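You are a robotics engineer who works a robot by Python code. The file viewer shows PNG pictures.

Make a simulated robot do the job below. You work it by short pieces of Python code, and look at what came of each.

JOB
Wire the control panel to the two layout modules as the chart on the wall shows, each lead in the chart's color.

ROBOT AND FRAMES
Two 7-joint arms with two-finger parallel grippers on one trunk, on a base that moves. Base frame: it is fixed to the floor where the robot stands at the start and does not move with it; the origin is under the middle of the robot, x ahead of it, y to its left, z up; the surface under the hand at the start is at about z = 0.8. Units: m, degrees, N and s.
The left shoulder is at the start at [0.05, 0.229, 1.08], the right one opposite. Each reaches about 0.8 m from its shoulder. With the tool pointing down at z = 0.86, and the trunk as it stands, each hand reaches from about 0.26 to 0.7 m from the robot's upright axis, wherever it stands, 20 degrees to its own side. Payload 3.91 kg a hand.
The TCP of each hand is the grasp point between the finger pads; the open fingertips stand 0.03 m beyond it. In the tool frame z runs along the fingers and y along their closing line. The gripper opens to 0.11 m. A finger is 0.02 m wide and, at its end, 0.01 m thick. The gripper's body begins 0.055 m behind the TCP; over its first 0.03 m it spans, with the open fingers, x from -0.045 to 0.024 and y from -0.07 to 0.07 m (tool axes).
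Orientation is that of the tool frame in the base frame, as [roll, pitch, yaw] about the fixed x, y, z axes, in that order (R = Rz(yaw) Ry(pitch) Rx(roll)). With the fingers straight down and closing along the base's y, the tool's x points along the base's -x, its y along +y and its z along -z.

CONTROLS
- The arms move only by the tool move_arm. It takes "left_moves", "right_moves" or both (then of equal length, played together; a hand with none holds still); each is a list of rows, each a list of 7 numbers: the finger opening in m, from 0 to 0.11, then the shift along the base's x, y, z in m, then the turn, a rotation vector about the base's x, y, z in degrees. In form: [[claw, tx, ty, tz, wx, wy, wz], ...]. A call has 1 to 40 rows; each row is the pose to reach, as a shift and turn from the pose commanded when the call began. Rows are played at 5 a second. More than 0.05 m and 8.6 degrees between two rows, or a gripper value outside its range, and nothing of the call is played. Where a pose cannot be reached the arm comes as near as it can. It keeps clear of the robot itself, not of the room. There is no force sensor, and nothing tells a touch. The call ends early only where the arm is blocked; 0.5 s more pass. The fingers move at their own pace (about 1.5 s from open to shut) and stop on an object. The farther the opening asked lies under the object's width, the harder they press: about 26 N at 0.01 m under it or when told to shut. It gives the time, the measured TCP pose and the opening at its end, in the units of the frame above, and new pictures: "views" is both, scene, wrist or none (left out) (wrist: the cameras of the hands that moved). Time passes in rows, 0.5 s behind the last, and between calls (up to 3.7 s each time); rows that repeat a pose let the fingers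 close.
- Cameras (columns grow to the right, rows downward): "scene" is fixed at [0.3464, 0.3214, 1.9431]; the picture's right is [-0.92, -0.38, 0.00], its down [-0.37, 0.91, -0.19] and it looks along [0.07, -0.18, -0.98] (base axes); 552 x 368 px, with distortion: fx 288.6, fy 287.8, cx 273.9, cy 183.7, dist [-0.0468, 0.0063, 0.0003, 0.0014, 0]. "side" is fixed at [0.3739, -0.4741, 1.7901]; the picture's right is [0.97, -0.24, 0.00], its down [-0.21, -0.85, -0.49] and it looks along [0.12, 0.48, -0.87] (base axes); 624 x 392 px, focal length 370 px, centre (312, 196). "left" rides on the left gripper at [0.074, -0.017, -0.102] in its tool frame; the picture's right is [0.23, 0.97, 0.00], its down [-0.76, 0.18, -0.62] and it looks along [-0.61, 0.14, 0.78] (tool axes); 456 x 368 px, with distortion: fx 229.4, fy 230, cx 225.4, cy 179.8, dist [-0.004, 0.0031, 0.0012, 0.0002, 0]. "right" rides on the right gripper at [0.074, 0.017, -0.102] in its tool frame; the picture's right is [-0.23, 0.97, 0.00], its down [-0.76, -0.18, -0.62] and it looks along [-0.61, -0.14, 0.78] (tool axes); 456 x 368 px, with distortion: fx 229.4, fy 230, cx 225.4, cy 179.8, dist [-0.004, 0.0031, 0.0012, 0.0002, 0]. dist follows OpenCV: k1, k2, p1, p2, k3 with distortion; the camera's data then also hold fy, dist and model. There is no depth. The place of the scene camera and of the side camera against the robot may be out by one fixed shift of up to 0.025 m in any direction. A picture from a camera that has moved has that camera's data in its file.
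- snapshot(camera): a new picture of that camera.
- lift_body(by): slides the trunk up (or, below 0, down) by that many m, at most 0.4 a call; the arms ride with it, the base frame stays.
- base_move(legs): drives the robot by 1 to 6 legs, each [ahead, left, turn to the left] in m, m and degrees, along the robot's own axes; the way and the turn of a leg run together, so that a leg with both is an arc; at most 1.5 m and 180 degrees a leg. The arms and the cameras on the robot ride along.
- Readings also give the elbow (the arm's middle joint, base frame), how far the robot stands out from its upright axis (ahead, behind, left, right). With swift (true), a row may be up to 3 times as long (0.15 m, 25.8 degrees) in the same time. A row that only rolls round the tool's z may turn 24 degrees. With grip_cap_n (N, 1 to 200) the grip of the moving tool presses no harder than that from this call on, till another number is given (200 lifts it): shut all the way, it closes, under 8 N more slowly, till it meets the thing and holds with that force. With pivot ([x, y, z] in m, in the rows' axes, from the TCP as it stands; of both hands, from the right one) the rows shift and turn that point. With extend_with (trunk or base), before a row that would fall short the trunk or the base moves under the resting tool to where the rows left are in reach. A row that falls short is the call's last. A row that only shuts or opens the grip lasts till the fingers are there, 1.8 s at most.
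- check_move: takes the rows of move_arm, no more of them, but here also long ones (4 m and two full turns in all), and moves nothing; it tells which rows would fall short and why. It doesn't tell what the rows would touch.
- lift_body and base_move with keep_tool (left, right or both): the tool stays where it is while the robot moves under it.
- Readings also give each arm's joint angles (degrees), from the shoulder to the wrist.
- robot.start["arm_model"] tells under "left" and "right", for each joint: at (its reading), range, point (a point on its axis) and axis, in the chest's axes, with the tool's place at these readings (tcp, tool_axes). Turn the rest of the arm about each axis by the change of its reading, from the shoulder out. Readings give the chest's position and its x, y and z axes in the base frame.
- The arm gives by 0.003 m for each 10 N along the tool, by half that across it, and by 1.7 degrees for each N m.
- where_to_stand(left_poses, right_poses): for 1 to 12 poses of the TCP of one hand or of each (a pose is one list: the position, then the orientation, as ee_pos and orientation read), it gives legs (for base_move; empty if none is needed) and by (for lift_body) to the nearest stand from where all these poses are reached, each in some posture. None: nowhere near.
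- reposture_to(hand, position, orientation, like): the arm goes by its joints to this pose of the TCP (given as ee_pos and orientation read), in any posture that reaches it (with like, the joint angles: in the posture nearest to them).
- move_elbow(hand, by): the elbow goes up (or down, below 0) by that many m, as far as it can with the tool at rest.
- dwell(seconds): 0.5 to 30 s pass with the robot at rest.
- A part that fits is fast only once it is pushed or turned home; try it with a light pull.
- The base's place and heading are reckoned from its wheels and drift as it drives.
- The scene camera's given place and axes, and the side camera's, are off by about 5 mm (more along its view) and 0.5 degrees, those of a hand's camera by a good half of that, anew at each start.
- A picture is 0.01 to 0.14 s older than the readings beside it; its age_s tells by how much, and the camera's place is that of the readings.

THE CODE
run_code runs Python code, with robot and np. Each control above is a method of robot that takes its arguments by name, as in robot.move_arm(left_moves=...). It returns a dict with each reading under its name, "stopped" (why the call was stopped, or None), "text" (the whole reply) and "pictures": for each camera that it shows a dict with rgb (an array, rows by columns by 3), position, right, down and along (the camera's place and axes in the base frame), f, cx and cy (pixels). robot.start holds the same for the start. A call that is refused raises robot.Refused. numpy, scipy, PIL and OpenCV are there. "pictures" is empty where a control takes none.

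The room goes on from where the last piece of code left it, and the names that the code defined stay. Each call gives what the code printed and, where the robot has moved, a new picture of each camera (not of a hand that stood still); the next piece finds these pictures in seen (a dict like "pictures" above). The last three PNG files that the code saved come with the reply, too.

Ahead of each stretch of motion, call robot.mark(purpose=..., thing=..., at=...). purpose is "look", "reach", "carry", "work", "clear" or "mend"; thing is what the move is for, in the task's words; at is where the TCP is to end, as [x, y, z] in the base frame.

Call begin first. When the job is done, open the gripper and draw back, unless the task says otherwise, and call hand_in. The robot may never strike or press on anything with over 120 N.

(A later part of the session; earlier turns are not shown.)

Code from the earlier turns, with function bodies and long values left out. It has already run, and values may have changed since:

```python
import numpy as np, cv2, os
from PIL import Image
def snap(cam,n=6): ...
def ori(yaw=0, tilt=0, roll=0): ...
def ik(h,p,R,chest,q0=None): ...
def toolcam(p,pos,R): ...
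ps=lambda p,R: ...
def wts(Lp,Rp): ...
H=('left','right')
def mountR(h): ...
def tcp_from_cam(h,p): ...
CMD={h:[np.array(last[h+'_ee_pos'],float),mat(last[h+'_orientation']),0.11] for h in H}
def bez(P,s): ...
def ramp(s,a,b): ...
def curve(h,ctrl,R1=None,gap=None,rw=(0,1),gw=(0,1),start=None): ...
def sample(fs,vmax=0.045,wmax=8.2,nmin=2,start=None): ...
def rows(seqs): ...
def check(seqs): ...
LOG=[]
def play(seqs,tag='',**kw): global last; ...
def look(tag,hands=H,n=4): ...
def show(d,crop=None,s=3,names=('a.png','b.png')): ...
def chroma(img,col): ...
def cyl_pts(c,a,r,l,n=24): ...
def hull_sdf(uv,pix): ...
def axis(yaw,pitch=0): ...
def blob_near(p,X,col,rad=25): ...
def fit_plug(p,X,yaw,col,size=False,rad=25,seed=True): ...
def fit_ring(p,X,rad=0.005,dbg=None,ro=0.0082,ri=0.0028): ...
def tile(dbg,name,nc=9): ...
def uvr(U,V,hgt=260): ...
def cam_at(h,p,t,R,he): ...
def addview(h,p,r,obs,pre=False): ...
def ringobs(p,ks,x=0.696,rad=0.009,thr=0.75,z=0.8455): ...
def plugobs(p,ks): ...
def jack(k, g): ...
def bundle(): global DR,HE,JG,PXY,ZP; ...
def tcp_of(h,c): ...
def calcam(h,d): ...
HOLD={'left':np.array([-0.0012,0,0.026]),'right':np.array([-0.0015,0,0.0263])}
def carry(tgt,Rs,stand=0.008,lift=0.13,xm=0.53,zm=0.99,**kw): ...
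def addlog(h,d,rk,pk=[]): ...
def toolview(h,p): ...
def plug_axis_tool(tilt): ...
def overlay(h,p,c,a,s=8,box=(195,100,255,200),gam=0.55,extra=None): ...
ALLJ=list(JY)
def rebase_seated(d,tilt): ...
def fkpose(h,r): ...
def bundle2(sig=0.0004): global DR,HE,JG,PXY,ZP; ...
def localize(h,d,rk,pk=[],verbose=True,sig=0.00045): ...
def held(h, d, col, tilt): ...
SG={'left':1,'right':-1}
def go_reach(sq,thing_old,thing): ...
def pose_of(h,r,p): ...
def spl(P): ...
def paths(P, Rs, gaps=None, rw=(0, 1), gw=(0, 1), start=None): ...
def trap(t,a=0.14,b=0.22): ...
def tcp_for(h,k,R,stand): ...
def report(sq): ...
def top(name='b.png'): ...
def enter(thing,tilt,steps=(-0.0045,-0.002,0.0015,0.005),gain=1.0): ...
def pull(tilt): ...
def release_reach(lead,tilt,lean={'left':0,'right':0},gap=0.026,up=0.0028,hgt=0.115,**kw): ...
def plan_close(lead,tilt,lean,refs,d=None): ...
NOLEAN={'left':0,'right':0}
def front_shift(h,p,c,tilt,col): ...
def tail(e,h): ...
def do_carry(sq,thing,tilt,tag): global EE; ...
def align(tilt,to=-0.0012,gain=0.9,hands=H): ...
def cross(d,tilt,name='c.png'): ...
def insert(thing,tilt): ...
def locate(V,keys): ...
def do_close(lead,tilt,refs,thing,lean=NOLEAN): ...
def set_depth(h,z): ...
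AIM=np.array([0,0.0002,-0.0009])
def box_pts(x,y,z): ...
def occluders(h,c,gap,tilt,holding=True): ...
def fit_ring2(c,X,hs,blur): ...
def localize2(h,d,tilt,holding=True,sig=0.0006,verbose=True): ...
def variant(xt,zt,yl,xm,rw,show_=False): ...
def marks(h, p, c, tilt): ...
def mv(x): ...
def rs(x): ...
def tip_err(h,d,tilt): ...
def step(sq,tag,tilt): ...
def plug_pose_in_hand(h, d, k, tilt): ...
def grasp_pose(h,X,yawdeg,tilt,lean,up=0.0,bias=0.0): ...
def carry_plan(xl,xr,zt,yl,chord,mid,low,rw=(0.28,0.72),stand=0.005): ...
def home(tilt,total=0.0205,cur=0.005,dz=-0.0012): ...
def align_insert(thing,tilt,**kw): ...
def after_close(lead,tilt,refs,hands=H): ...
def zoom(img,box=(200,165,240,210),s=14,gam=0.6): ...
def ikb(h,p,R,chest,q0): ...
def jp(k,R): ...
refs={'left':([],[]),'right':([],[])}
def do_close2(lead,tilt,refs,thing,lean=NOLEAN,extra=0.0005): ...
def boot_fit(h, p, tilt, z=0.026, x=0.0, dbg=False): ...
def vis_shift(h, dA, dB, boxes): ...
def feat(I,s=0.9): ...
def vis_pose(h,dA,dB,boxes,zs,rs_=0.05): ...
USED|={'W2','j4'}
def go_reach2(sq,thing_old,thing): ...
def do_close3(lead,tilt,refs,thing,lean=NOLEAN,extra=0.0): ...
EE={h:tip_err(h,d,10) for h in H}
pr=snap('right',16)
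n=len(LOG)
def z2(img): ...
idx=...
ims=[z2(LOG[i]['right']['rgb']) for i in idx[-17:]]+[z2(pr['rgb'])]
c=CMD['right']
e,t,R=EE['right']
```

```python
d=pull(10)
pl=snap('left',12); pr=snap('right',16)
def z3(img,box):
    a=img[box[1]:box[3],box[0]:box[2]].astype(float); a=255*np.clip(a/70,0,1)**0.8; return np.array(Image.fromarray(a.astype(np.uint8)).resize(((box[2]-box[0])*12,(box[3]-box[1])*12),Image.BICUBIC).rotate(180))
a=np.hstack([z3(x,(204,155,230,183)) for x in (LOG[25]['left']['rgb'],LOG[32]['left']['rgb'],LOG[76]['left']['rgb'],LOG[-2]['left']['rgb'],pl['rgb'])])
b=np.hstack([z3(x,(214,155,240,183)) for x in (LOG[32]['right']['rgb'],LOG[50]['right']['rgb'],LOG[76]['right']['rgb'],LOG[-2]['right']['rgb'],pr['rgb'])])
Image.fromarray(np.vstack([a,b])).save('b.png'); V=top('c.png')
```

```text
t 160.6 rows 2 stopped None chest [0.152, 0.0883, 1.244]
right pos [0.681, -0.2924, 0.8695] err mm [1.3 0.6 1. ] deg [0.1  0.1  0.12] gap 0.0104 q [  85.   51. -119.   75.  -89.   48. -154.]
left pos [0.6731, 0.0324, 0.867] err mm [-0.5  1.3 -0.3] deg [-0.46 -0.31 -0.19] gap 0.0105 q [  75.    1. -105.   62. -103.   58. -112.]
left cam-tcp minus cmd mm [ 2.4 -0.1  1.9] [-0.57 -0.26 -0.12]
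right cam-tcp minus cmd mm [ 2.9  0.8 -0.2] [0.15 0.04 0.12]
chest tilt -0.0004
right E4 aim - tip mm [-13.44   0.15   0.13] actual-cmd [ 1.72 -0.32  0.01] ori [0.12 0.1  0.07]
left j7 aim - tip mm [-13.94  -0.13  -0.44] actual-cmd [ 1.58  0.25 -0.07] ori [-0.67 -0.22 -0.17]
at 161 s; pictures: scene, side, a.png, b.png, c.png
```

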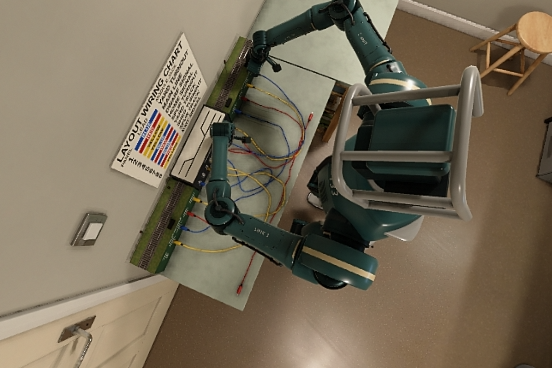

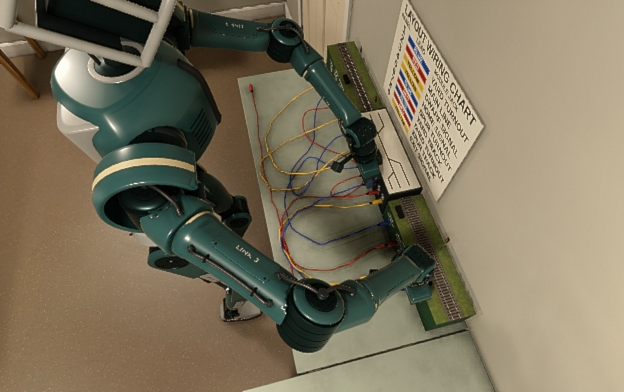

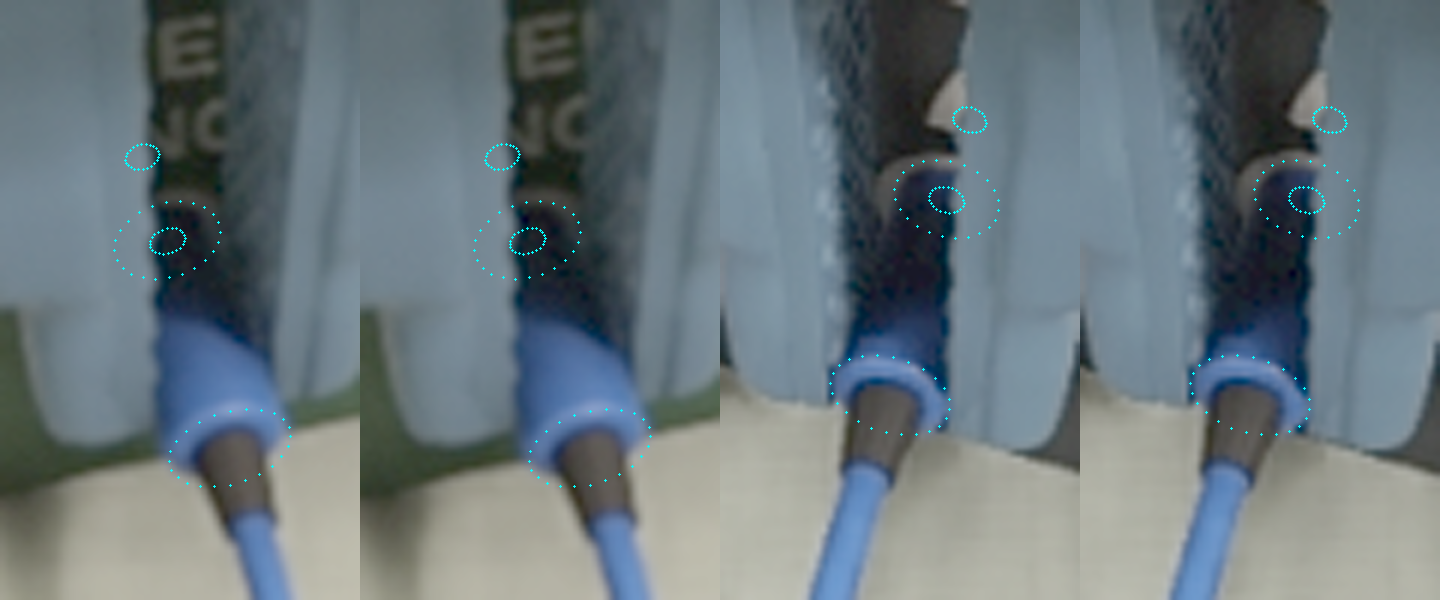

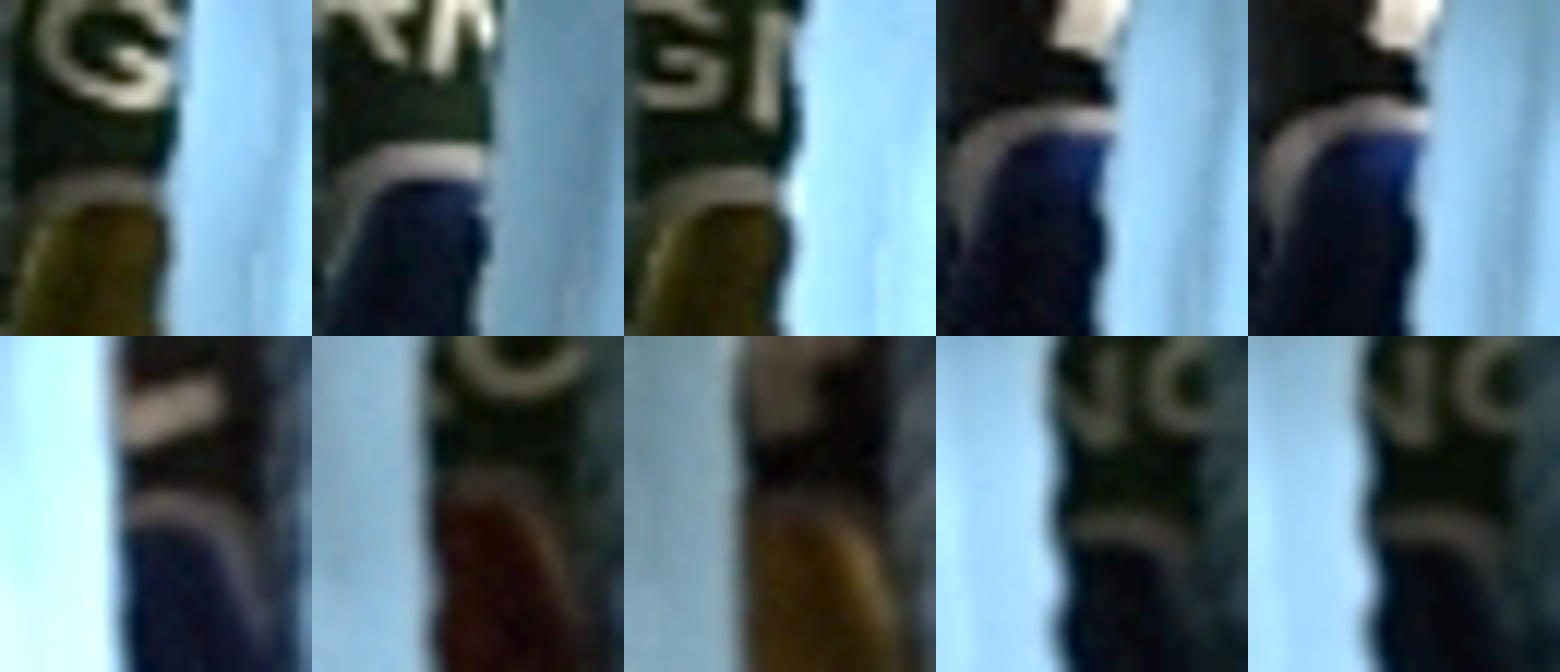

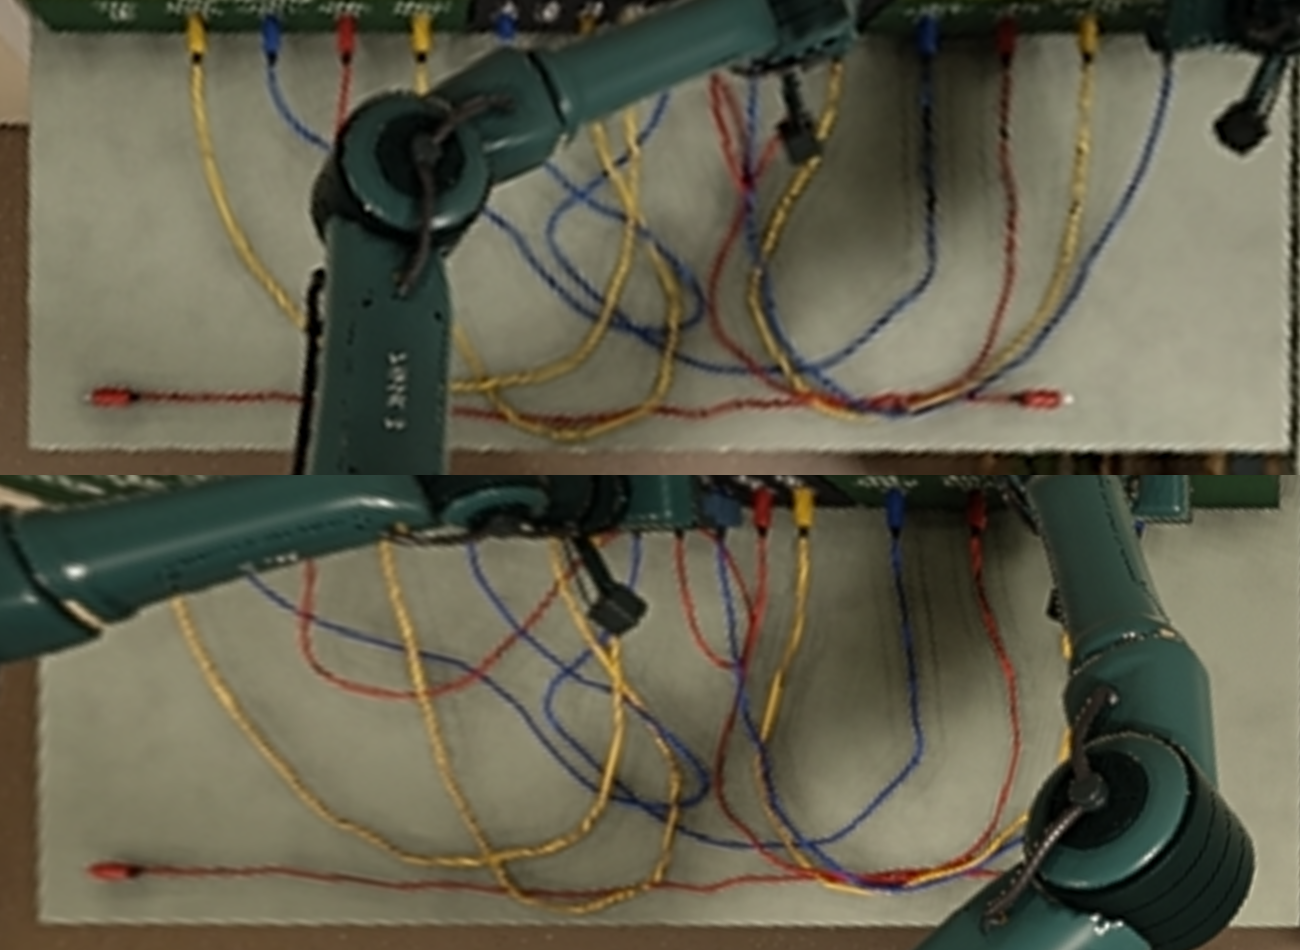

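```python
USED|={'j7','E4'}
locate(V,['Lr9','Rr9'])
sq=release_reach('r9',10,up=0.005,gap=0.025)
report(sq); tx=check(sq)
```

```text
Lr9 [array([-1.2, -1. ]), array([-0.5, -0.7])]
Rr9 [array([-3.2, -1.6]), None]
[0.674 0.031 0.867] [ 0.68  -0.293  0.869] sep 0.324 yaw 1.0
[0.672 0.033 0.874] [ 0.678 -0.293  0.876] sep 0.325 yaw 1.0
[0.664 0.041 0.893] [ 0.67  -0.292  0.894] sep 0.333 yaw 1.0
[0.647 0.063 0.916] [ 0.652 -0.288  0.917] sep 0.351 yaw 1.0
[0.625 0.096 0.934] [ 0.63  -0.282  0.935] sep 0.378 yaw 1.0
[0.604 0.131 0.945] [ 0.609 -0.275  0.946] sep 0.406 yaw 9.0
[0.584 0.168 0.953] [ 0.588 -0.269  0.954] sep 0.436 yaw 15.0
[0.564 0.206 0.957] [ 0.568 -0.262  0.958] sep 0.468 yaw 22.0
[0.544 0.244 0.96 ] [ 0.548 -0.255  0.961] sep 0.499 yaw 27.0
[0.525 0.283 0.961] [ 0.528 -0.248  0.962] sep 0.531 yaw 33.0
[0.506 0.322 0.961] [ 0.509 -0.241  0.962] sep 0.563 yaw 39.0
[0.487 0.361 0.959] [ 0.49  -0.234  0.96 ] sep 0.595 yaw 45.0
[0.468 0.4   0.955] [ 0.47  -0.227  0.955] sep 0.626 yaw 52.0
[0.451 0.435 0.948] [ 0.452 -0.221  0.949] sep 0.656 yaw 59.0
[0.437 0.463 0.94 ] [ 0.438 -0.216  0.94 ] sep 0.679 yaw 67.0
[0.427 0.484 0.929] [ 0.428 -0.212  0.929] sep 0.696 yaw 75.0
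[0.419 0.499 0.918] [ 0.42  -0.209  0.918] sep 0.708 yaw 83.0
[0.413 0.509 0.907] [ 0.414 -0.207  0.907] sep 0.716 yaw 90.0
[0.406 0.523 0.879] [ 0.406 -0.205  0.879] sep 0.728 yaw 90.0
[0.404 0.526 0.856] [ 0.405 -0.204  0.856] sep 0.73 yaw 90.0
[0.404 0.526 0.842] [ 0.404 -0.204  0.842] sep 0.73 yaw 90.0
[0.404 0.526 0.837] [ 0.404 -0.204  0.837] sep 0.73 yaw 90.0
every row is in reach
at 161 s; pictures: scene, side
```

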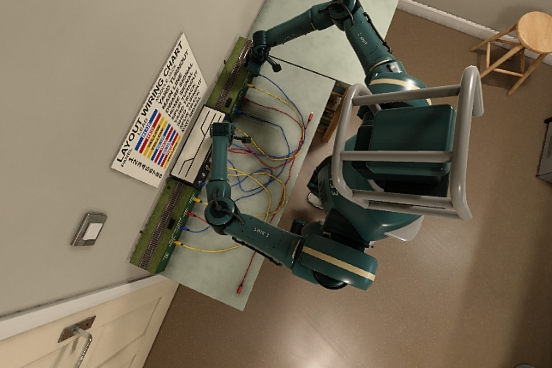

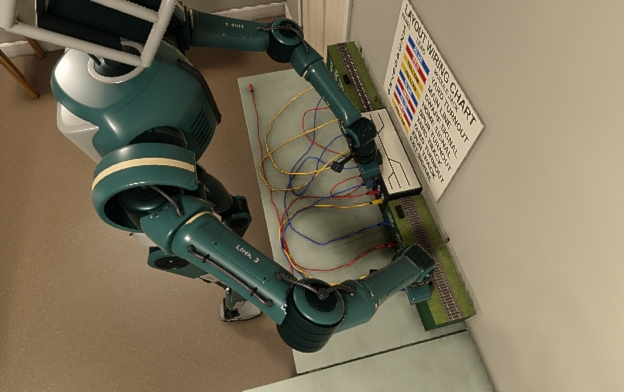

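```python
dr=go_reach2(sq,'blue lead','red lead')
d=look('at r9')
Image.fromarray(np.hstack([zoom(d[h]['rgb'],box=(150,40,310,210),s=5,gam=0.8) for h in H])).save('a.png')
Image.fromarray(np.hstack([zoom(dr[h]['rgb'],box=bx,s=4,gam=0.5) for h,bx in zip(H,((110,80,300,200),(160,80,350,200)))])).save('b.png')
c0={h:CMD[h][0].copy() for h in H}
sqc=plan_close('r9',10,NOLEAN,refs)
for h in H: CMD[h][0]=c0[h]
```

```text
t 161.1 rows 1 stopped None chest [0.1516, 0.0882, 1.246]
left pos [0.6717, 0.0318, 0.867] err mm [-1.9  0.7 -0.3] deg [ 0.02 -0.1  -0.2 ] gap 0.0197 q [  75.    1. -106.   62. -103.   58. -112.]
right pos [0.6801, -0.2931, 0.8692] err mm [ 0.4 -0.1  0.7] deg [-0.39 -0.1   0.03] gap 0.0196 q [  85.   51. -120.   75.  -89.   48. -154.]
left cam-tcp minus cmd mm [-0.2  1.7 -0.4] [ 0.06 -0.19 -0.26]
right cam-tcp minus cmd mm [ 0.9 -2.1 -0.6] [-0.25 -0.18  0.07]
t 165.8 rows 21 stopped None chest [0.1515, 0.0885, 1.2429]
left pos [0.401, 0.5277, 0.8397] err mm [-2.9  1.7  2.7] deg [-0.3  -0.3  -0.25] gap 0.0246 q [  76.   90. -124.  119. -128.   56.  -44.]
right pos [0.4054, -0.204, 0.8358] err mm [ 1.   0.3 -1.2] deg [-0.2 -0.   0.3] gap 0.0248 q [  73.   64. -124.  128. -134.   69.  -11.]
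left cam-tcp minus cmd mm [-1.4  0.2  2.6] [-0.25 -0.22 -0.26]
right cam-tcp minus cmd mm [1.2 0.3 0.5] [-0.17 -0.03  0.28]
left plug [0.4035 0.532  0.8079] moved [-0.5  0.   0. ] yaw 90.4 fit 0.304 corr mm [ 1.9 -1.1 -7.1] act-cmd [-2.3  1.2  2.1]
right plug [ 0.4042 -0.2128  0.8079] moved [-0.2 -2.4  0. ] yaw -90.4 fit 0.314 corr mm [-1.2 -2.5 -4.6] act-cmd [ 1.1  0.1 -0.4]
at 166 s; pictures: scene, right, left, side, a.png, b.png
```

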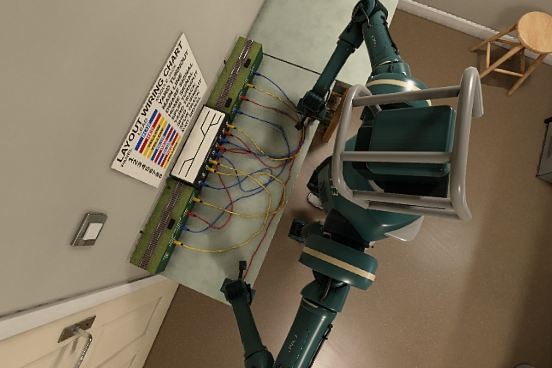

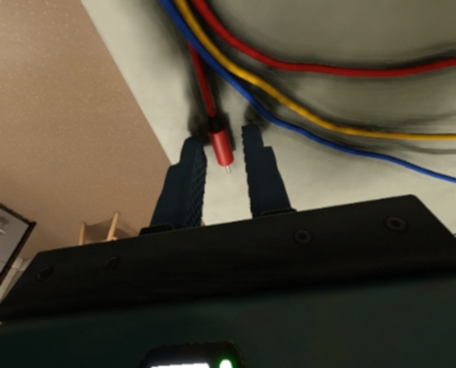

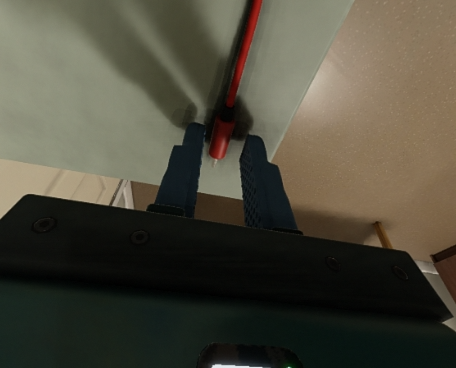

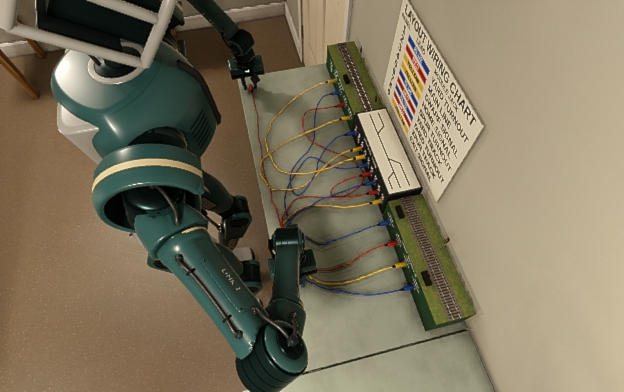

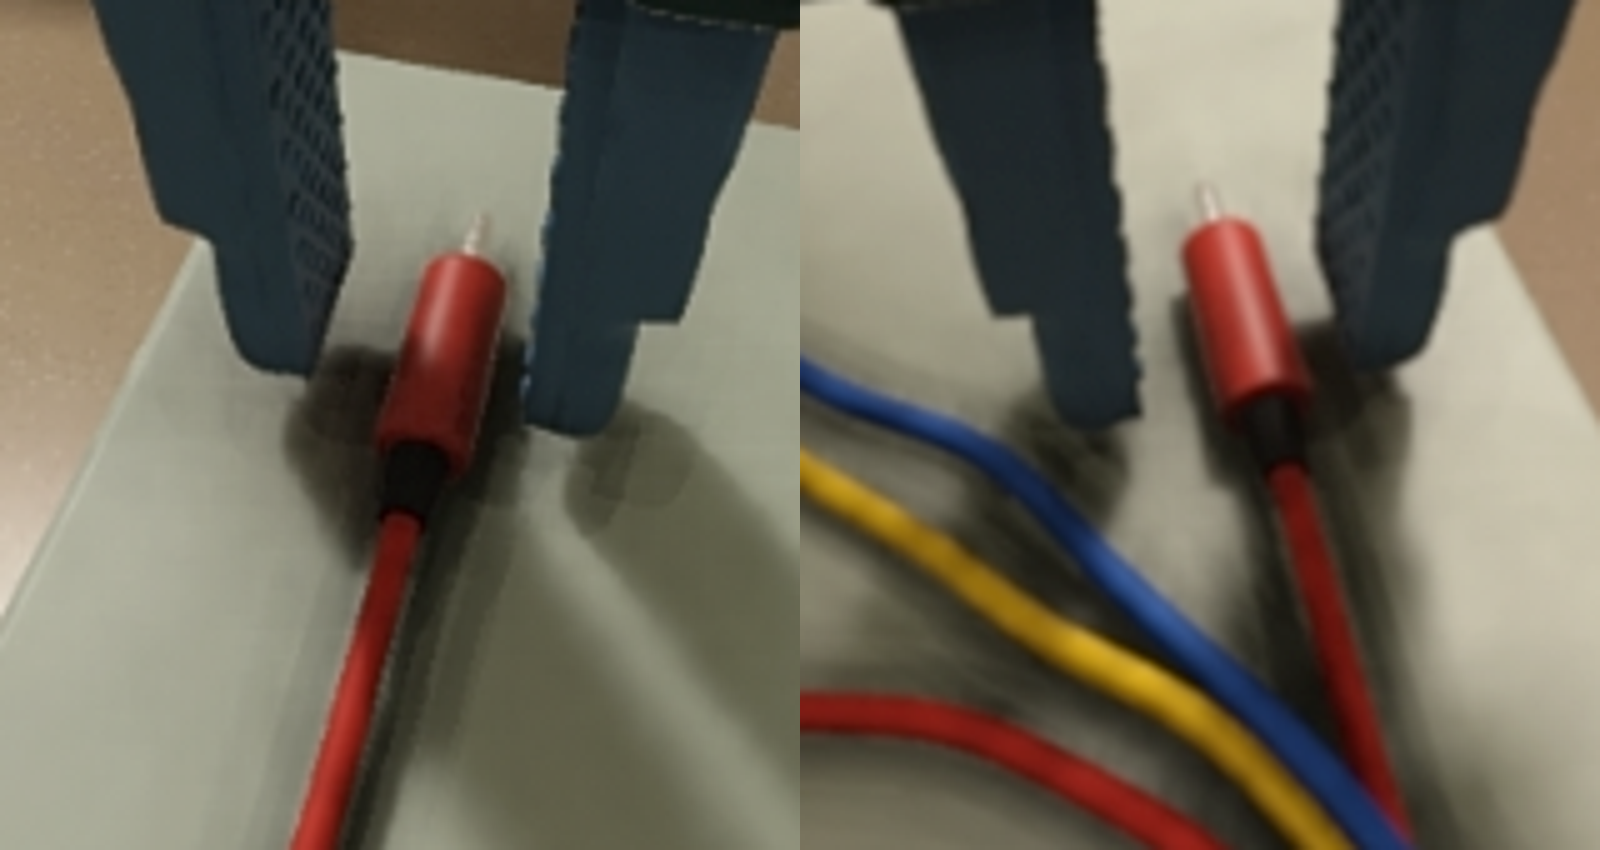

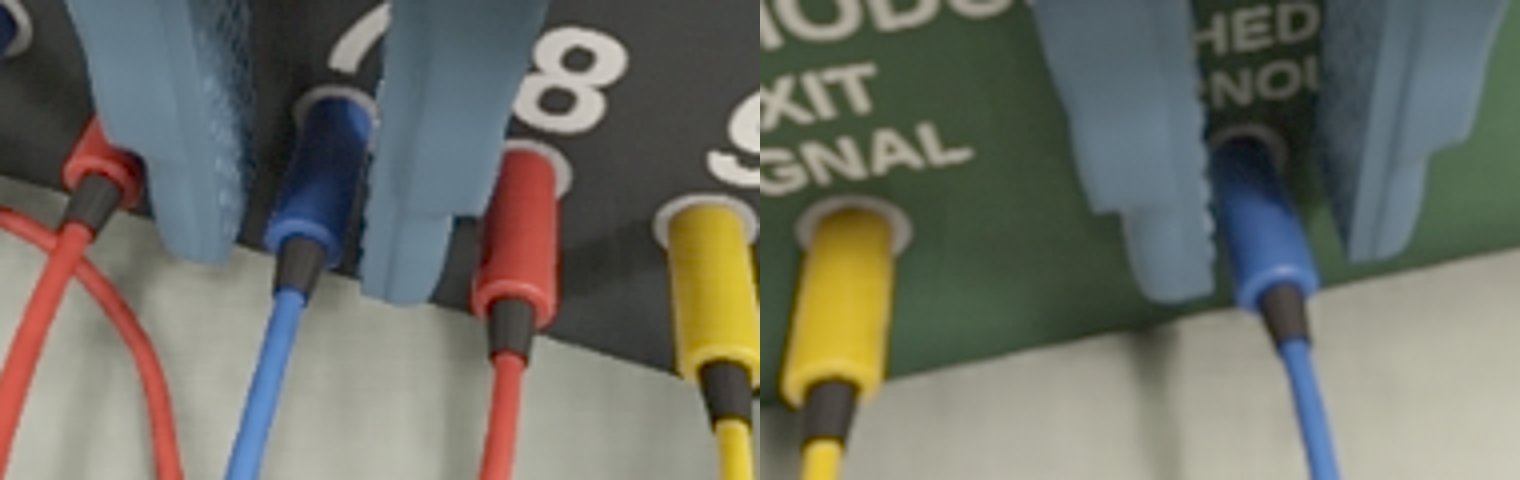

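```python
sqc=plan_close('r9',10,NOLEAN,refs); out={}
adjv={'left':np.array([0,0,0.0008]),'right':np.array([0.0003,0.0011,-0.0002])}
for h,s in sqc.items():
    T,R=s[0][0]+adjv[h],s[0][1]; p=CMD[h][0]; out[h]=[(T+(p-T)*[0.2,0.1,0.25],R,0.018),(T,R,0.018),(T,R,0.0)]
robot.mark(purpose='reach',thing='red lead',at=[float(v) for v in out['left'][-1][0]])
play(out); d=after_close('r9',10,refs)
for h in H:
    tc,_=tcp_from_cam(h,d[h]); zs=[d['r'][h+'_ee_pos'][2],fkpose(h,d['r'])[0][2],tc[2]]; print(h,'z',np.round(zs,4),'hold by readings',round((np.mean(zs)-ZP)/np.cos(np.radians(10))+0.0004,4),'boot',np.round(boot_fit(h,d[h],10)[0]*1000,2))
```

```text
left plug [0.4035 0.532  0.8079] moved [-0.5  0.   0. ] yaw 90.4 fit 0.304 corr mm [ 1.9 -1.1 -7.1] act-cmd [-2.3  1.2  2.1]
right plug [ 0.4042 -0.2128  0.8079] moved [-0.2 -2.4  0. ] yaw -90.4 fit 0.314 corr mm [-1.2 -2.5 -4.6] act-cmd [ 1.1  0.1 -0.4]
t 166.9 rows 3 stopped None chest [0.1515, 0.0885, 1.2429]
left pos [0.4046, 0.5269, 0.8324] err mm [ 1.1  0.9 -0.4] deg [-0.3  -0.3  -0.25] gap 0.0104 q [  76.   88. -124.  118. -128.   55.  -43.]
right pos [0.4044, -0.2059, 0.8326] err mm [-0.2 -0.3  0.8] deg [-0.2  0.  -0.3] gap 0.0108 q [  73.   64. -125.  128. -134.   69.  -10.]
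left cam-tcp minus cmd mm [ 1.3 -0.3  0.7] [-0.22 -0.21 -0.17]
right cam-tcp minus cmd mm [ 0.7 -0.5  1.1] [-0.22  0.02 -0.35]
left hold [-0.0004  0.      0.0252] front [12.4 12.8 12.9]
right hold [-0.0001  0.      0.0255] front [11.6 11.1 10.9]
left z [0.8324 0.8322 0.8335] hold by readings 0.0256 boot [ 0.27  0.22 25.95]
right z [0.8326 0.8332 0.8329] hold by readings 0.0258 boot [ 0.13  0.51 25.98]
at 167 s; pictures: scene, right, left, side, a.png
```

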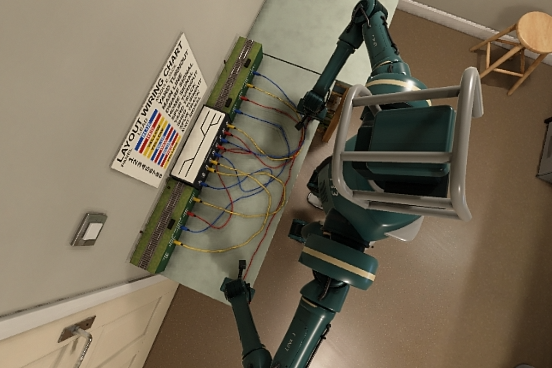

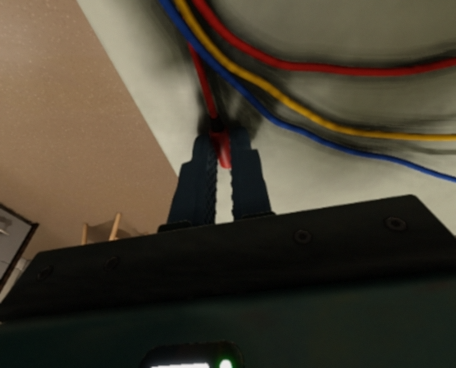

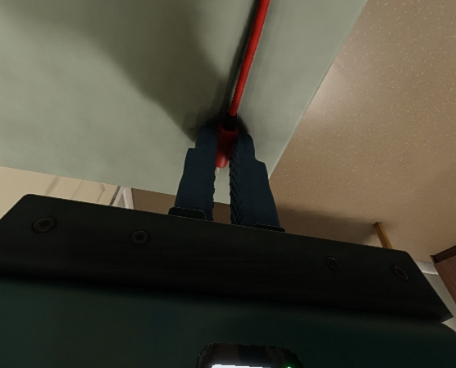

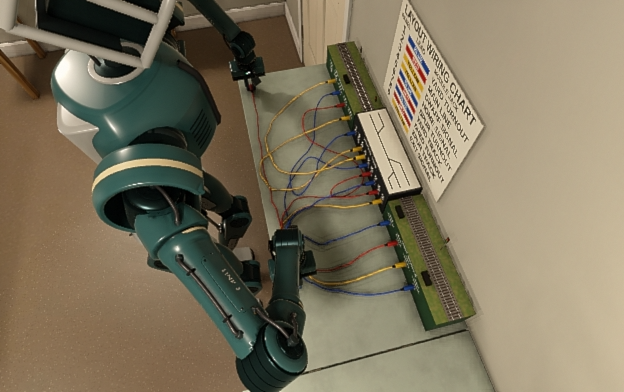

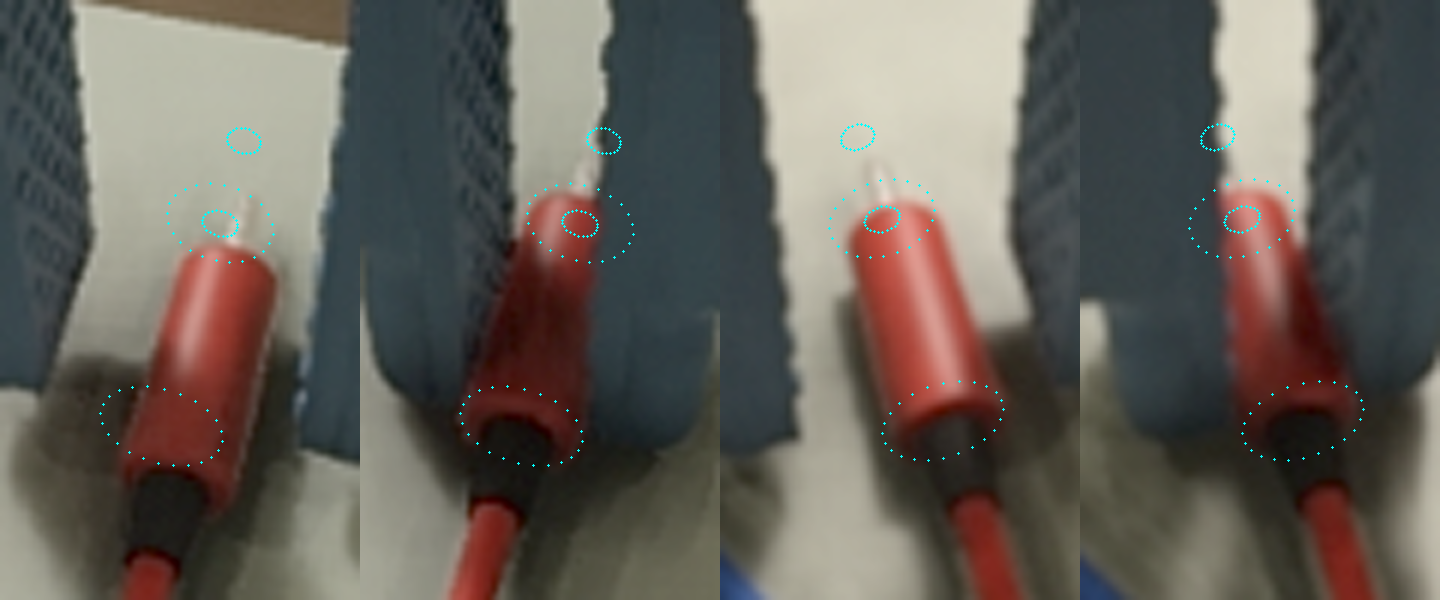

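```python
set_depth('left',0.0258); set_depth('right',0.0258); dg=LOG[-1]
TG={'left':'W1','right':'j2'}; RS={'left':ori(0,10,0),'right':ori(0,10,8)}
robot.mark(purpose='carry',thing='red lead',at=[float(v) for v in tcp_for('left','W1',RS['left'],0.005)])
sq={h:[(CMD[h][0]+np.array(dv)*[1,SG[h],1],CMD[h][1],0.0) for dv in ([0,-0.0012,0.005],[0,-0.005,0.017],[0,-0.010,0.034],[0,-0.014,0.05])] for h in H}
if 'every row' in check(sq):
    play(sq); d=look('lift r9')
    Image.fromarray(np.hstack([overlay(h,dd[h],HOLD[h],plug_axis_tool(10),gam=0.5,s=6) for h in H for dd in (dg,d)])).save('a.png'); V=top('b.png')
```

```text
every row is in reach
t 168.2 rows 4 stopped None chest [0.1516, 0.0885, 1.2429]
left pos [0.4046, 0.5116, 0.8796] err mm [ 0.1 -0.8 -3. ] deg [-0.3  -0.3  -0.25] gap 0.0104 q [  79.   94. -119.  126. -124.   64.  -46.]
right pos [0.4048, -0.1921, 0.8824] err mm [ 0.1 -0.3 -0.6] deg [-0.2  0.  -0.3] gap 0.0108 q [  78.   66. -121.  136. -128.   76.  -11.]
left cam-tcp minus cmd mm [ 1.5 -0.2 -1.5] [-0.22 -0.36 -0.27]
right cam-tcp minus cmd mm [-0.2 -1.2 -1.3] [-0.21 -0.03 -0.47]
at 168 s; pictures: scene, right, left, side, a.png, b.png
```

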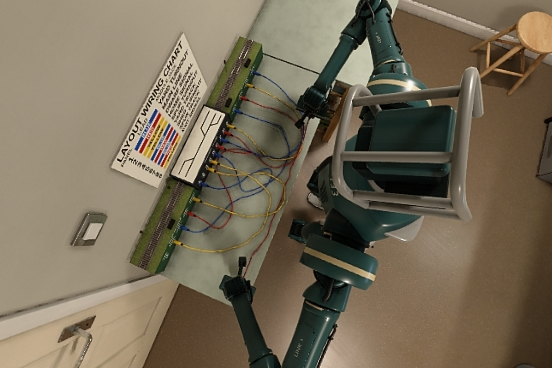

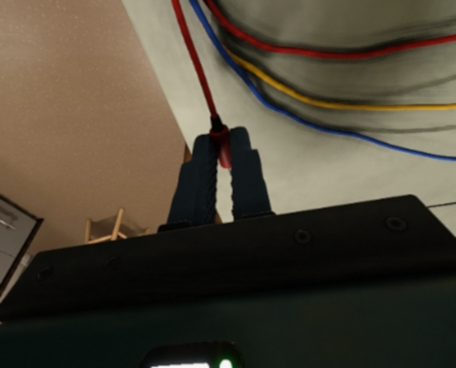

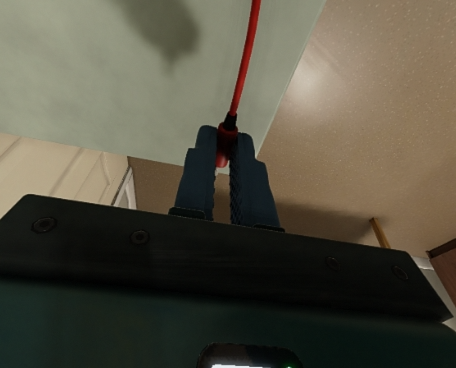

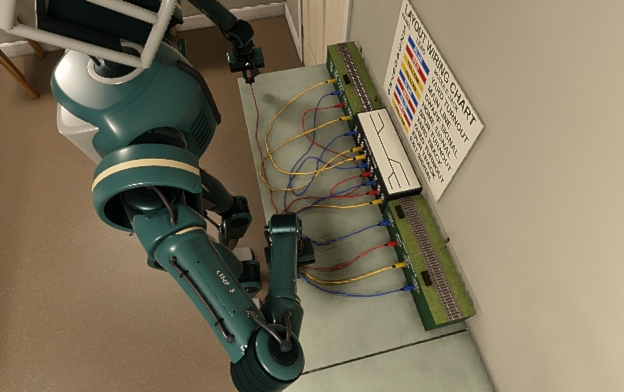

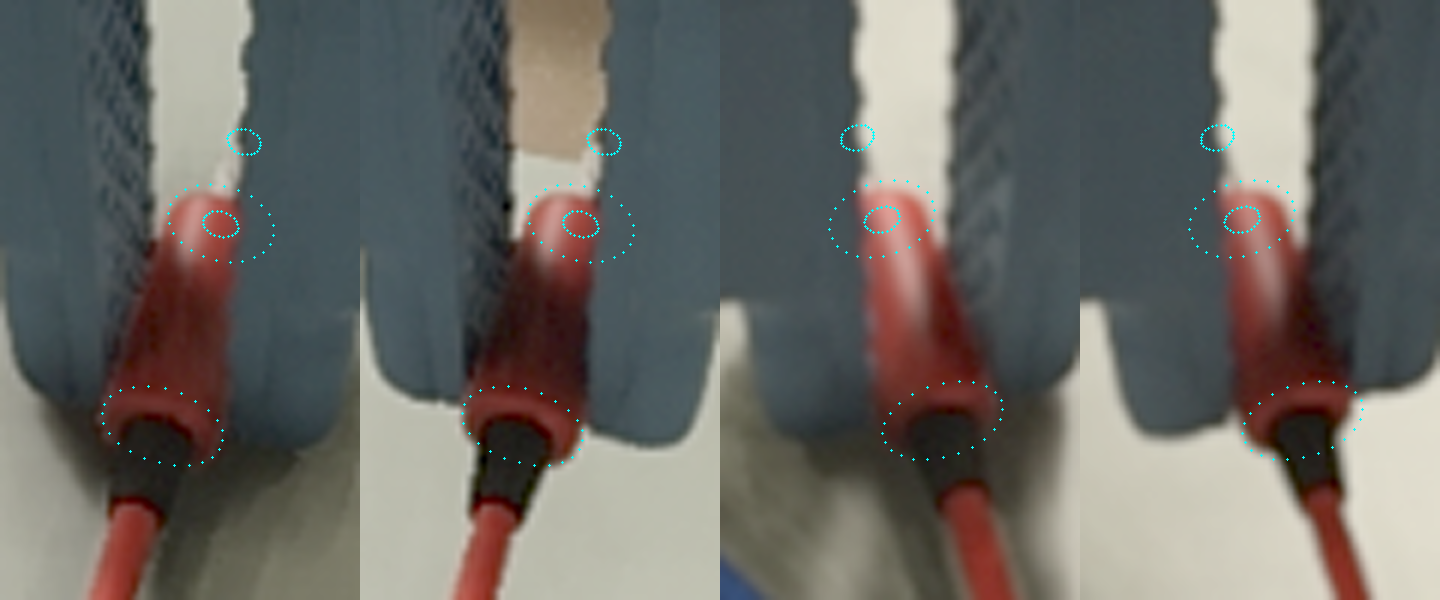

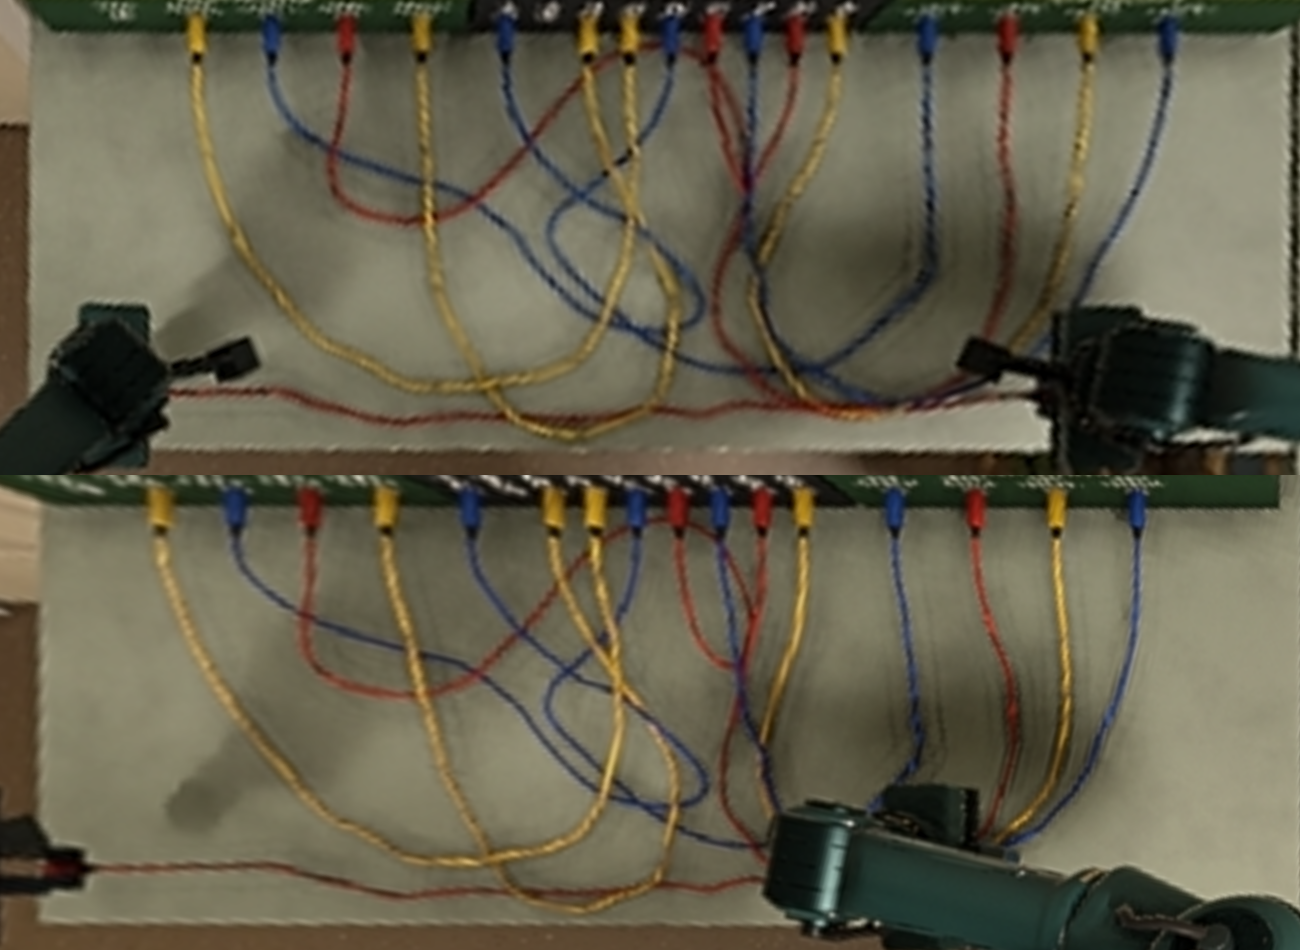

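```python
for h in H: CMD[h][0]=0.5*(CMD[h][0]+pose_of(h,d['r'],d[h])[0])
e={h:tcp_for(h,TG[h],RS[h],0.005) for h in H}; print(e)
P={'left':[[0.405,0.50,0.96],[0.408,0.493,1.07],[0.415,0.49,1.175],[0.47,0.475,1.135],[0.53,0.485,1.04],[0.585,0.505,0.96]]+tail(e['left'],'left'),
   'right':[[0.437,-0.185,0.95],[0.465,-0.178,1.07],[0.455,-0.17,1.175],[0.475,0.0,1.135],[0.53,0.11,1.04],[0.585,0.165,0.96]]+tail(e['right'],'right')}
sq=sample(paths(P,RS,rw=(0.28,0.7))); report(sq); tx=check(sq)
```

```text
{'left': array([0.6593, 0.5171, 0.8679]), 'right': array([0.6599, 0.184 , 0.8678])}
[0.405 0.511 0.888] [ 0.407 -0.192  0.888] sep 0.703 yaw 90.0
[0.405 0.508 0.907] [ 0.415 -0.19   0.905] sep 0.698 yaw 90.0
[0.405 0.504 0.938] [ 0.426 -0.187  0.934] sep 0.692 yaw 90.0
[0.406 0.5   0.98 ] [ 0.44  -0.184  0.975] sep 0.685 yaw 90.0
[0.407 0.496 1.022] [ 0.45  -0.181  1.018] sep 0.679 yaw 90.0
[0.409 0.494 1.064] [ 0.457 -0.178  1.062] sep 0.674 yaw 90.0
[0.411 0.492 1.107] [ 0.459 -0.173  1.106] sep 0.667 yaw 90.0
[0.419 0.489 1.145] [ 0.46  -0.154  1.145] sep 0.644 yaw 90.0
[0.434 0.485 1.155] [ 0.463 -0.112  1.155] sep 0.598 yaw 89.0
[0.448 0.482 1.148] [ 0.468 -0.07   1.148] sep 0.553 yaw 81.0
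[0.463 0.48  1.134] [ 0.476 -0.029  1.134] sep 0.509 yaw 73.0
[0.479 0.479 1.115] [0.487 0.01  1.115] sep 0.469 yaw 66.0
[0.496 0.48  1.092] [0.5   0.046 1.092] sep 0.434 yaw 58.0
[0.514 0.483 1.065] [0.516 0.078 1.065] sep 0.406 yaw 50.0
[0.532 0.487 1.039] [0.532 0.104 1.039] sep 0.383 yaw 42.0
[0.549 0.492 1.013] [0.549 0.126 1.013] sep 0.366 yaw 34.0
[0.564 0.498 0.989] [0.564 0.144 0.989] sep 0.354 yaw 25.0
[0.577 0.503 0.967] [0.577 0.157 0.967] sep 0.347 yaw 17.0
[0.587 0.509 0.947] [0.588 0.166 0.947] sep 0.343 yaw 9.0
[0.595 0.513 0.93 ] [0.596 0.172 0.929] sep 0.341 yaw 1.0
[0.609 0.518 0.9  ] [0.609 0.179 0.9  ] sep 0.339 yaw 0.0
[0.625 0.518 0.878] [0.626 0.183 0.878] sep 0.335 yaw 0.0
[0.643 0.517 0.869] [0.644 0.184 0.869] sep 0.333 yaw 0.0
[0.655 0.517 0.868] [0.656 0.184 0.868] sep 0.333 yaw 0.0
[0.659 0.517 0.868] [0.66  0.184 0.868] sep 0.333 yaw 0.0
every row is in reach
at 168 s; pictures: scene, side
```

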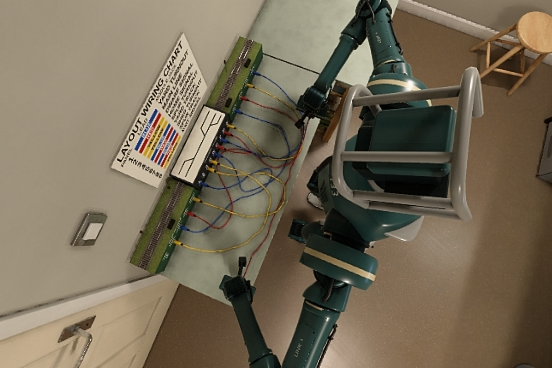

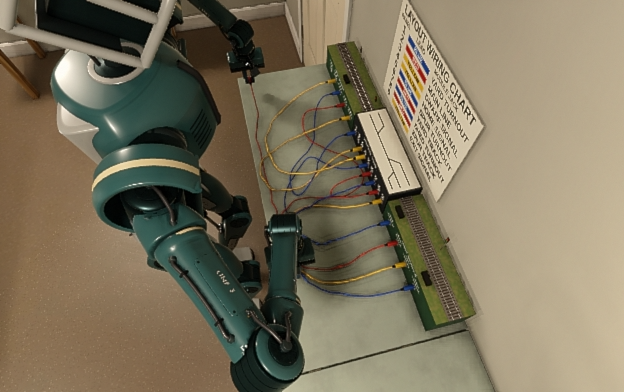

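```python
d=do_carry(sq,'red lead',10,'r9')
for h in H: localize2(h,d,10); print(h,HOLD[h],np.round(boot_fit(h,d[h],10,x=HOLD[h][0])[0]*1000,2))
```

```text
t 173.5 rows 25 stopped None chest [0.1518, 0.0887, 1.2441]
left pos [0.6603, 0.5176, 0.8673] err mm [ 1.   0.5 -0.6] deg [-0.   0.2  0.1] gap 0.0104 q [  74.   60. -103.   76.  -95.   53. -161.]
right pos [0.6583, 0.1848, 0.8678] err mm [-1.6  0.8  0. ] deg [-0.21  0.21 -0.03] gap 0.0108 q [  76.   -6. -108.   57. -101.   58. -110.]
left cam-tcp minus cmd mm [ 3.3 -1.8  0.2] [-0.15  0.13  0.12]
right cam-tcp minus cmd mm [ 0.3 -0.3  1. ] [-0.19  0.09 -0.16]
left W1 aim - tip mm [ 4.26 -0.52  1.09] actual-cmd [ 0.83  0.53 -0.96] ori [-0.23  0.22  0.15]
right j2 aim - tip mm [4.92 0.05 0.68] actual-cmd [ 0.13  0.09 -0.59] ori [-0.16  0.14 -0.12]
left loc {'W1': (-0.0, 0.1), 'W2': (-0.0, -0.1), 'W3': (0.0, -0.1)} d [-0.6  1.1  0.2]
left [-0.0008  0.      0.0258] [ 0.35  0.16 25.8 ]
right loc {'j1': (-0.2, -0.1), 'j2': (0.1, 0.4), 'j4': (-0.1, -0.2), 'j5': (0.0, 0.0), 'j6': (0.0, 0.0), 'j7': (0.0, 0.1), 'W5': (0.1, -0.1)} d [ 0.4  0.2 -0.5]
right [-0.0003 -0.      0.0258] [ 0.3   0.71 25.9 ]
at 174 s; pictures: scene, right, left, side, a.png, b.png
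```

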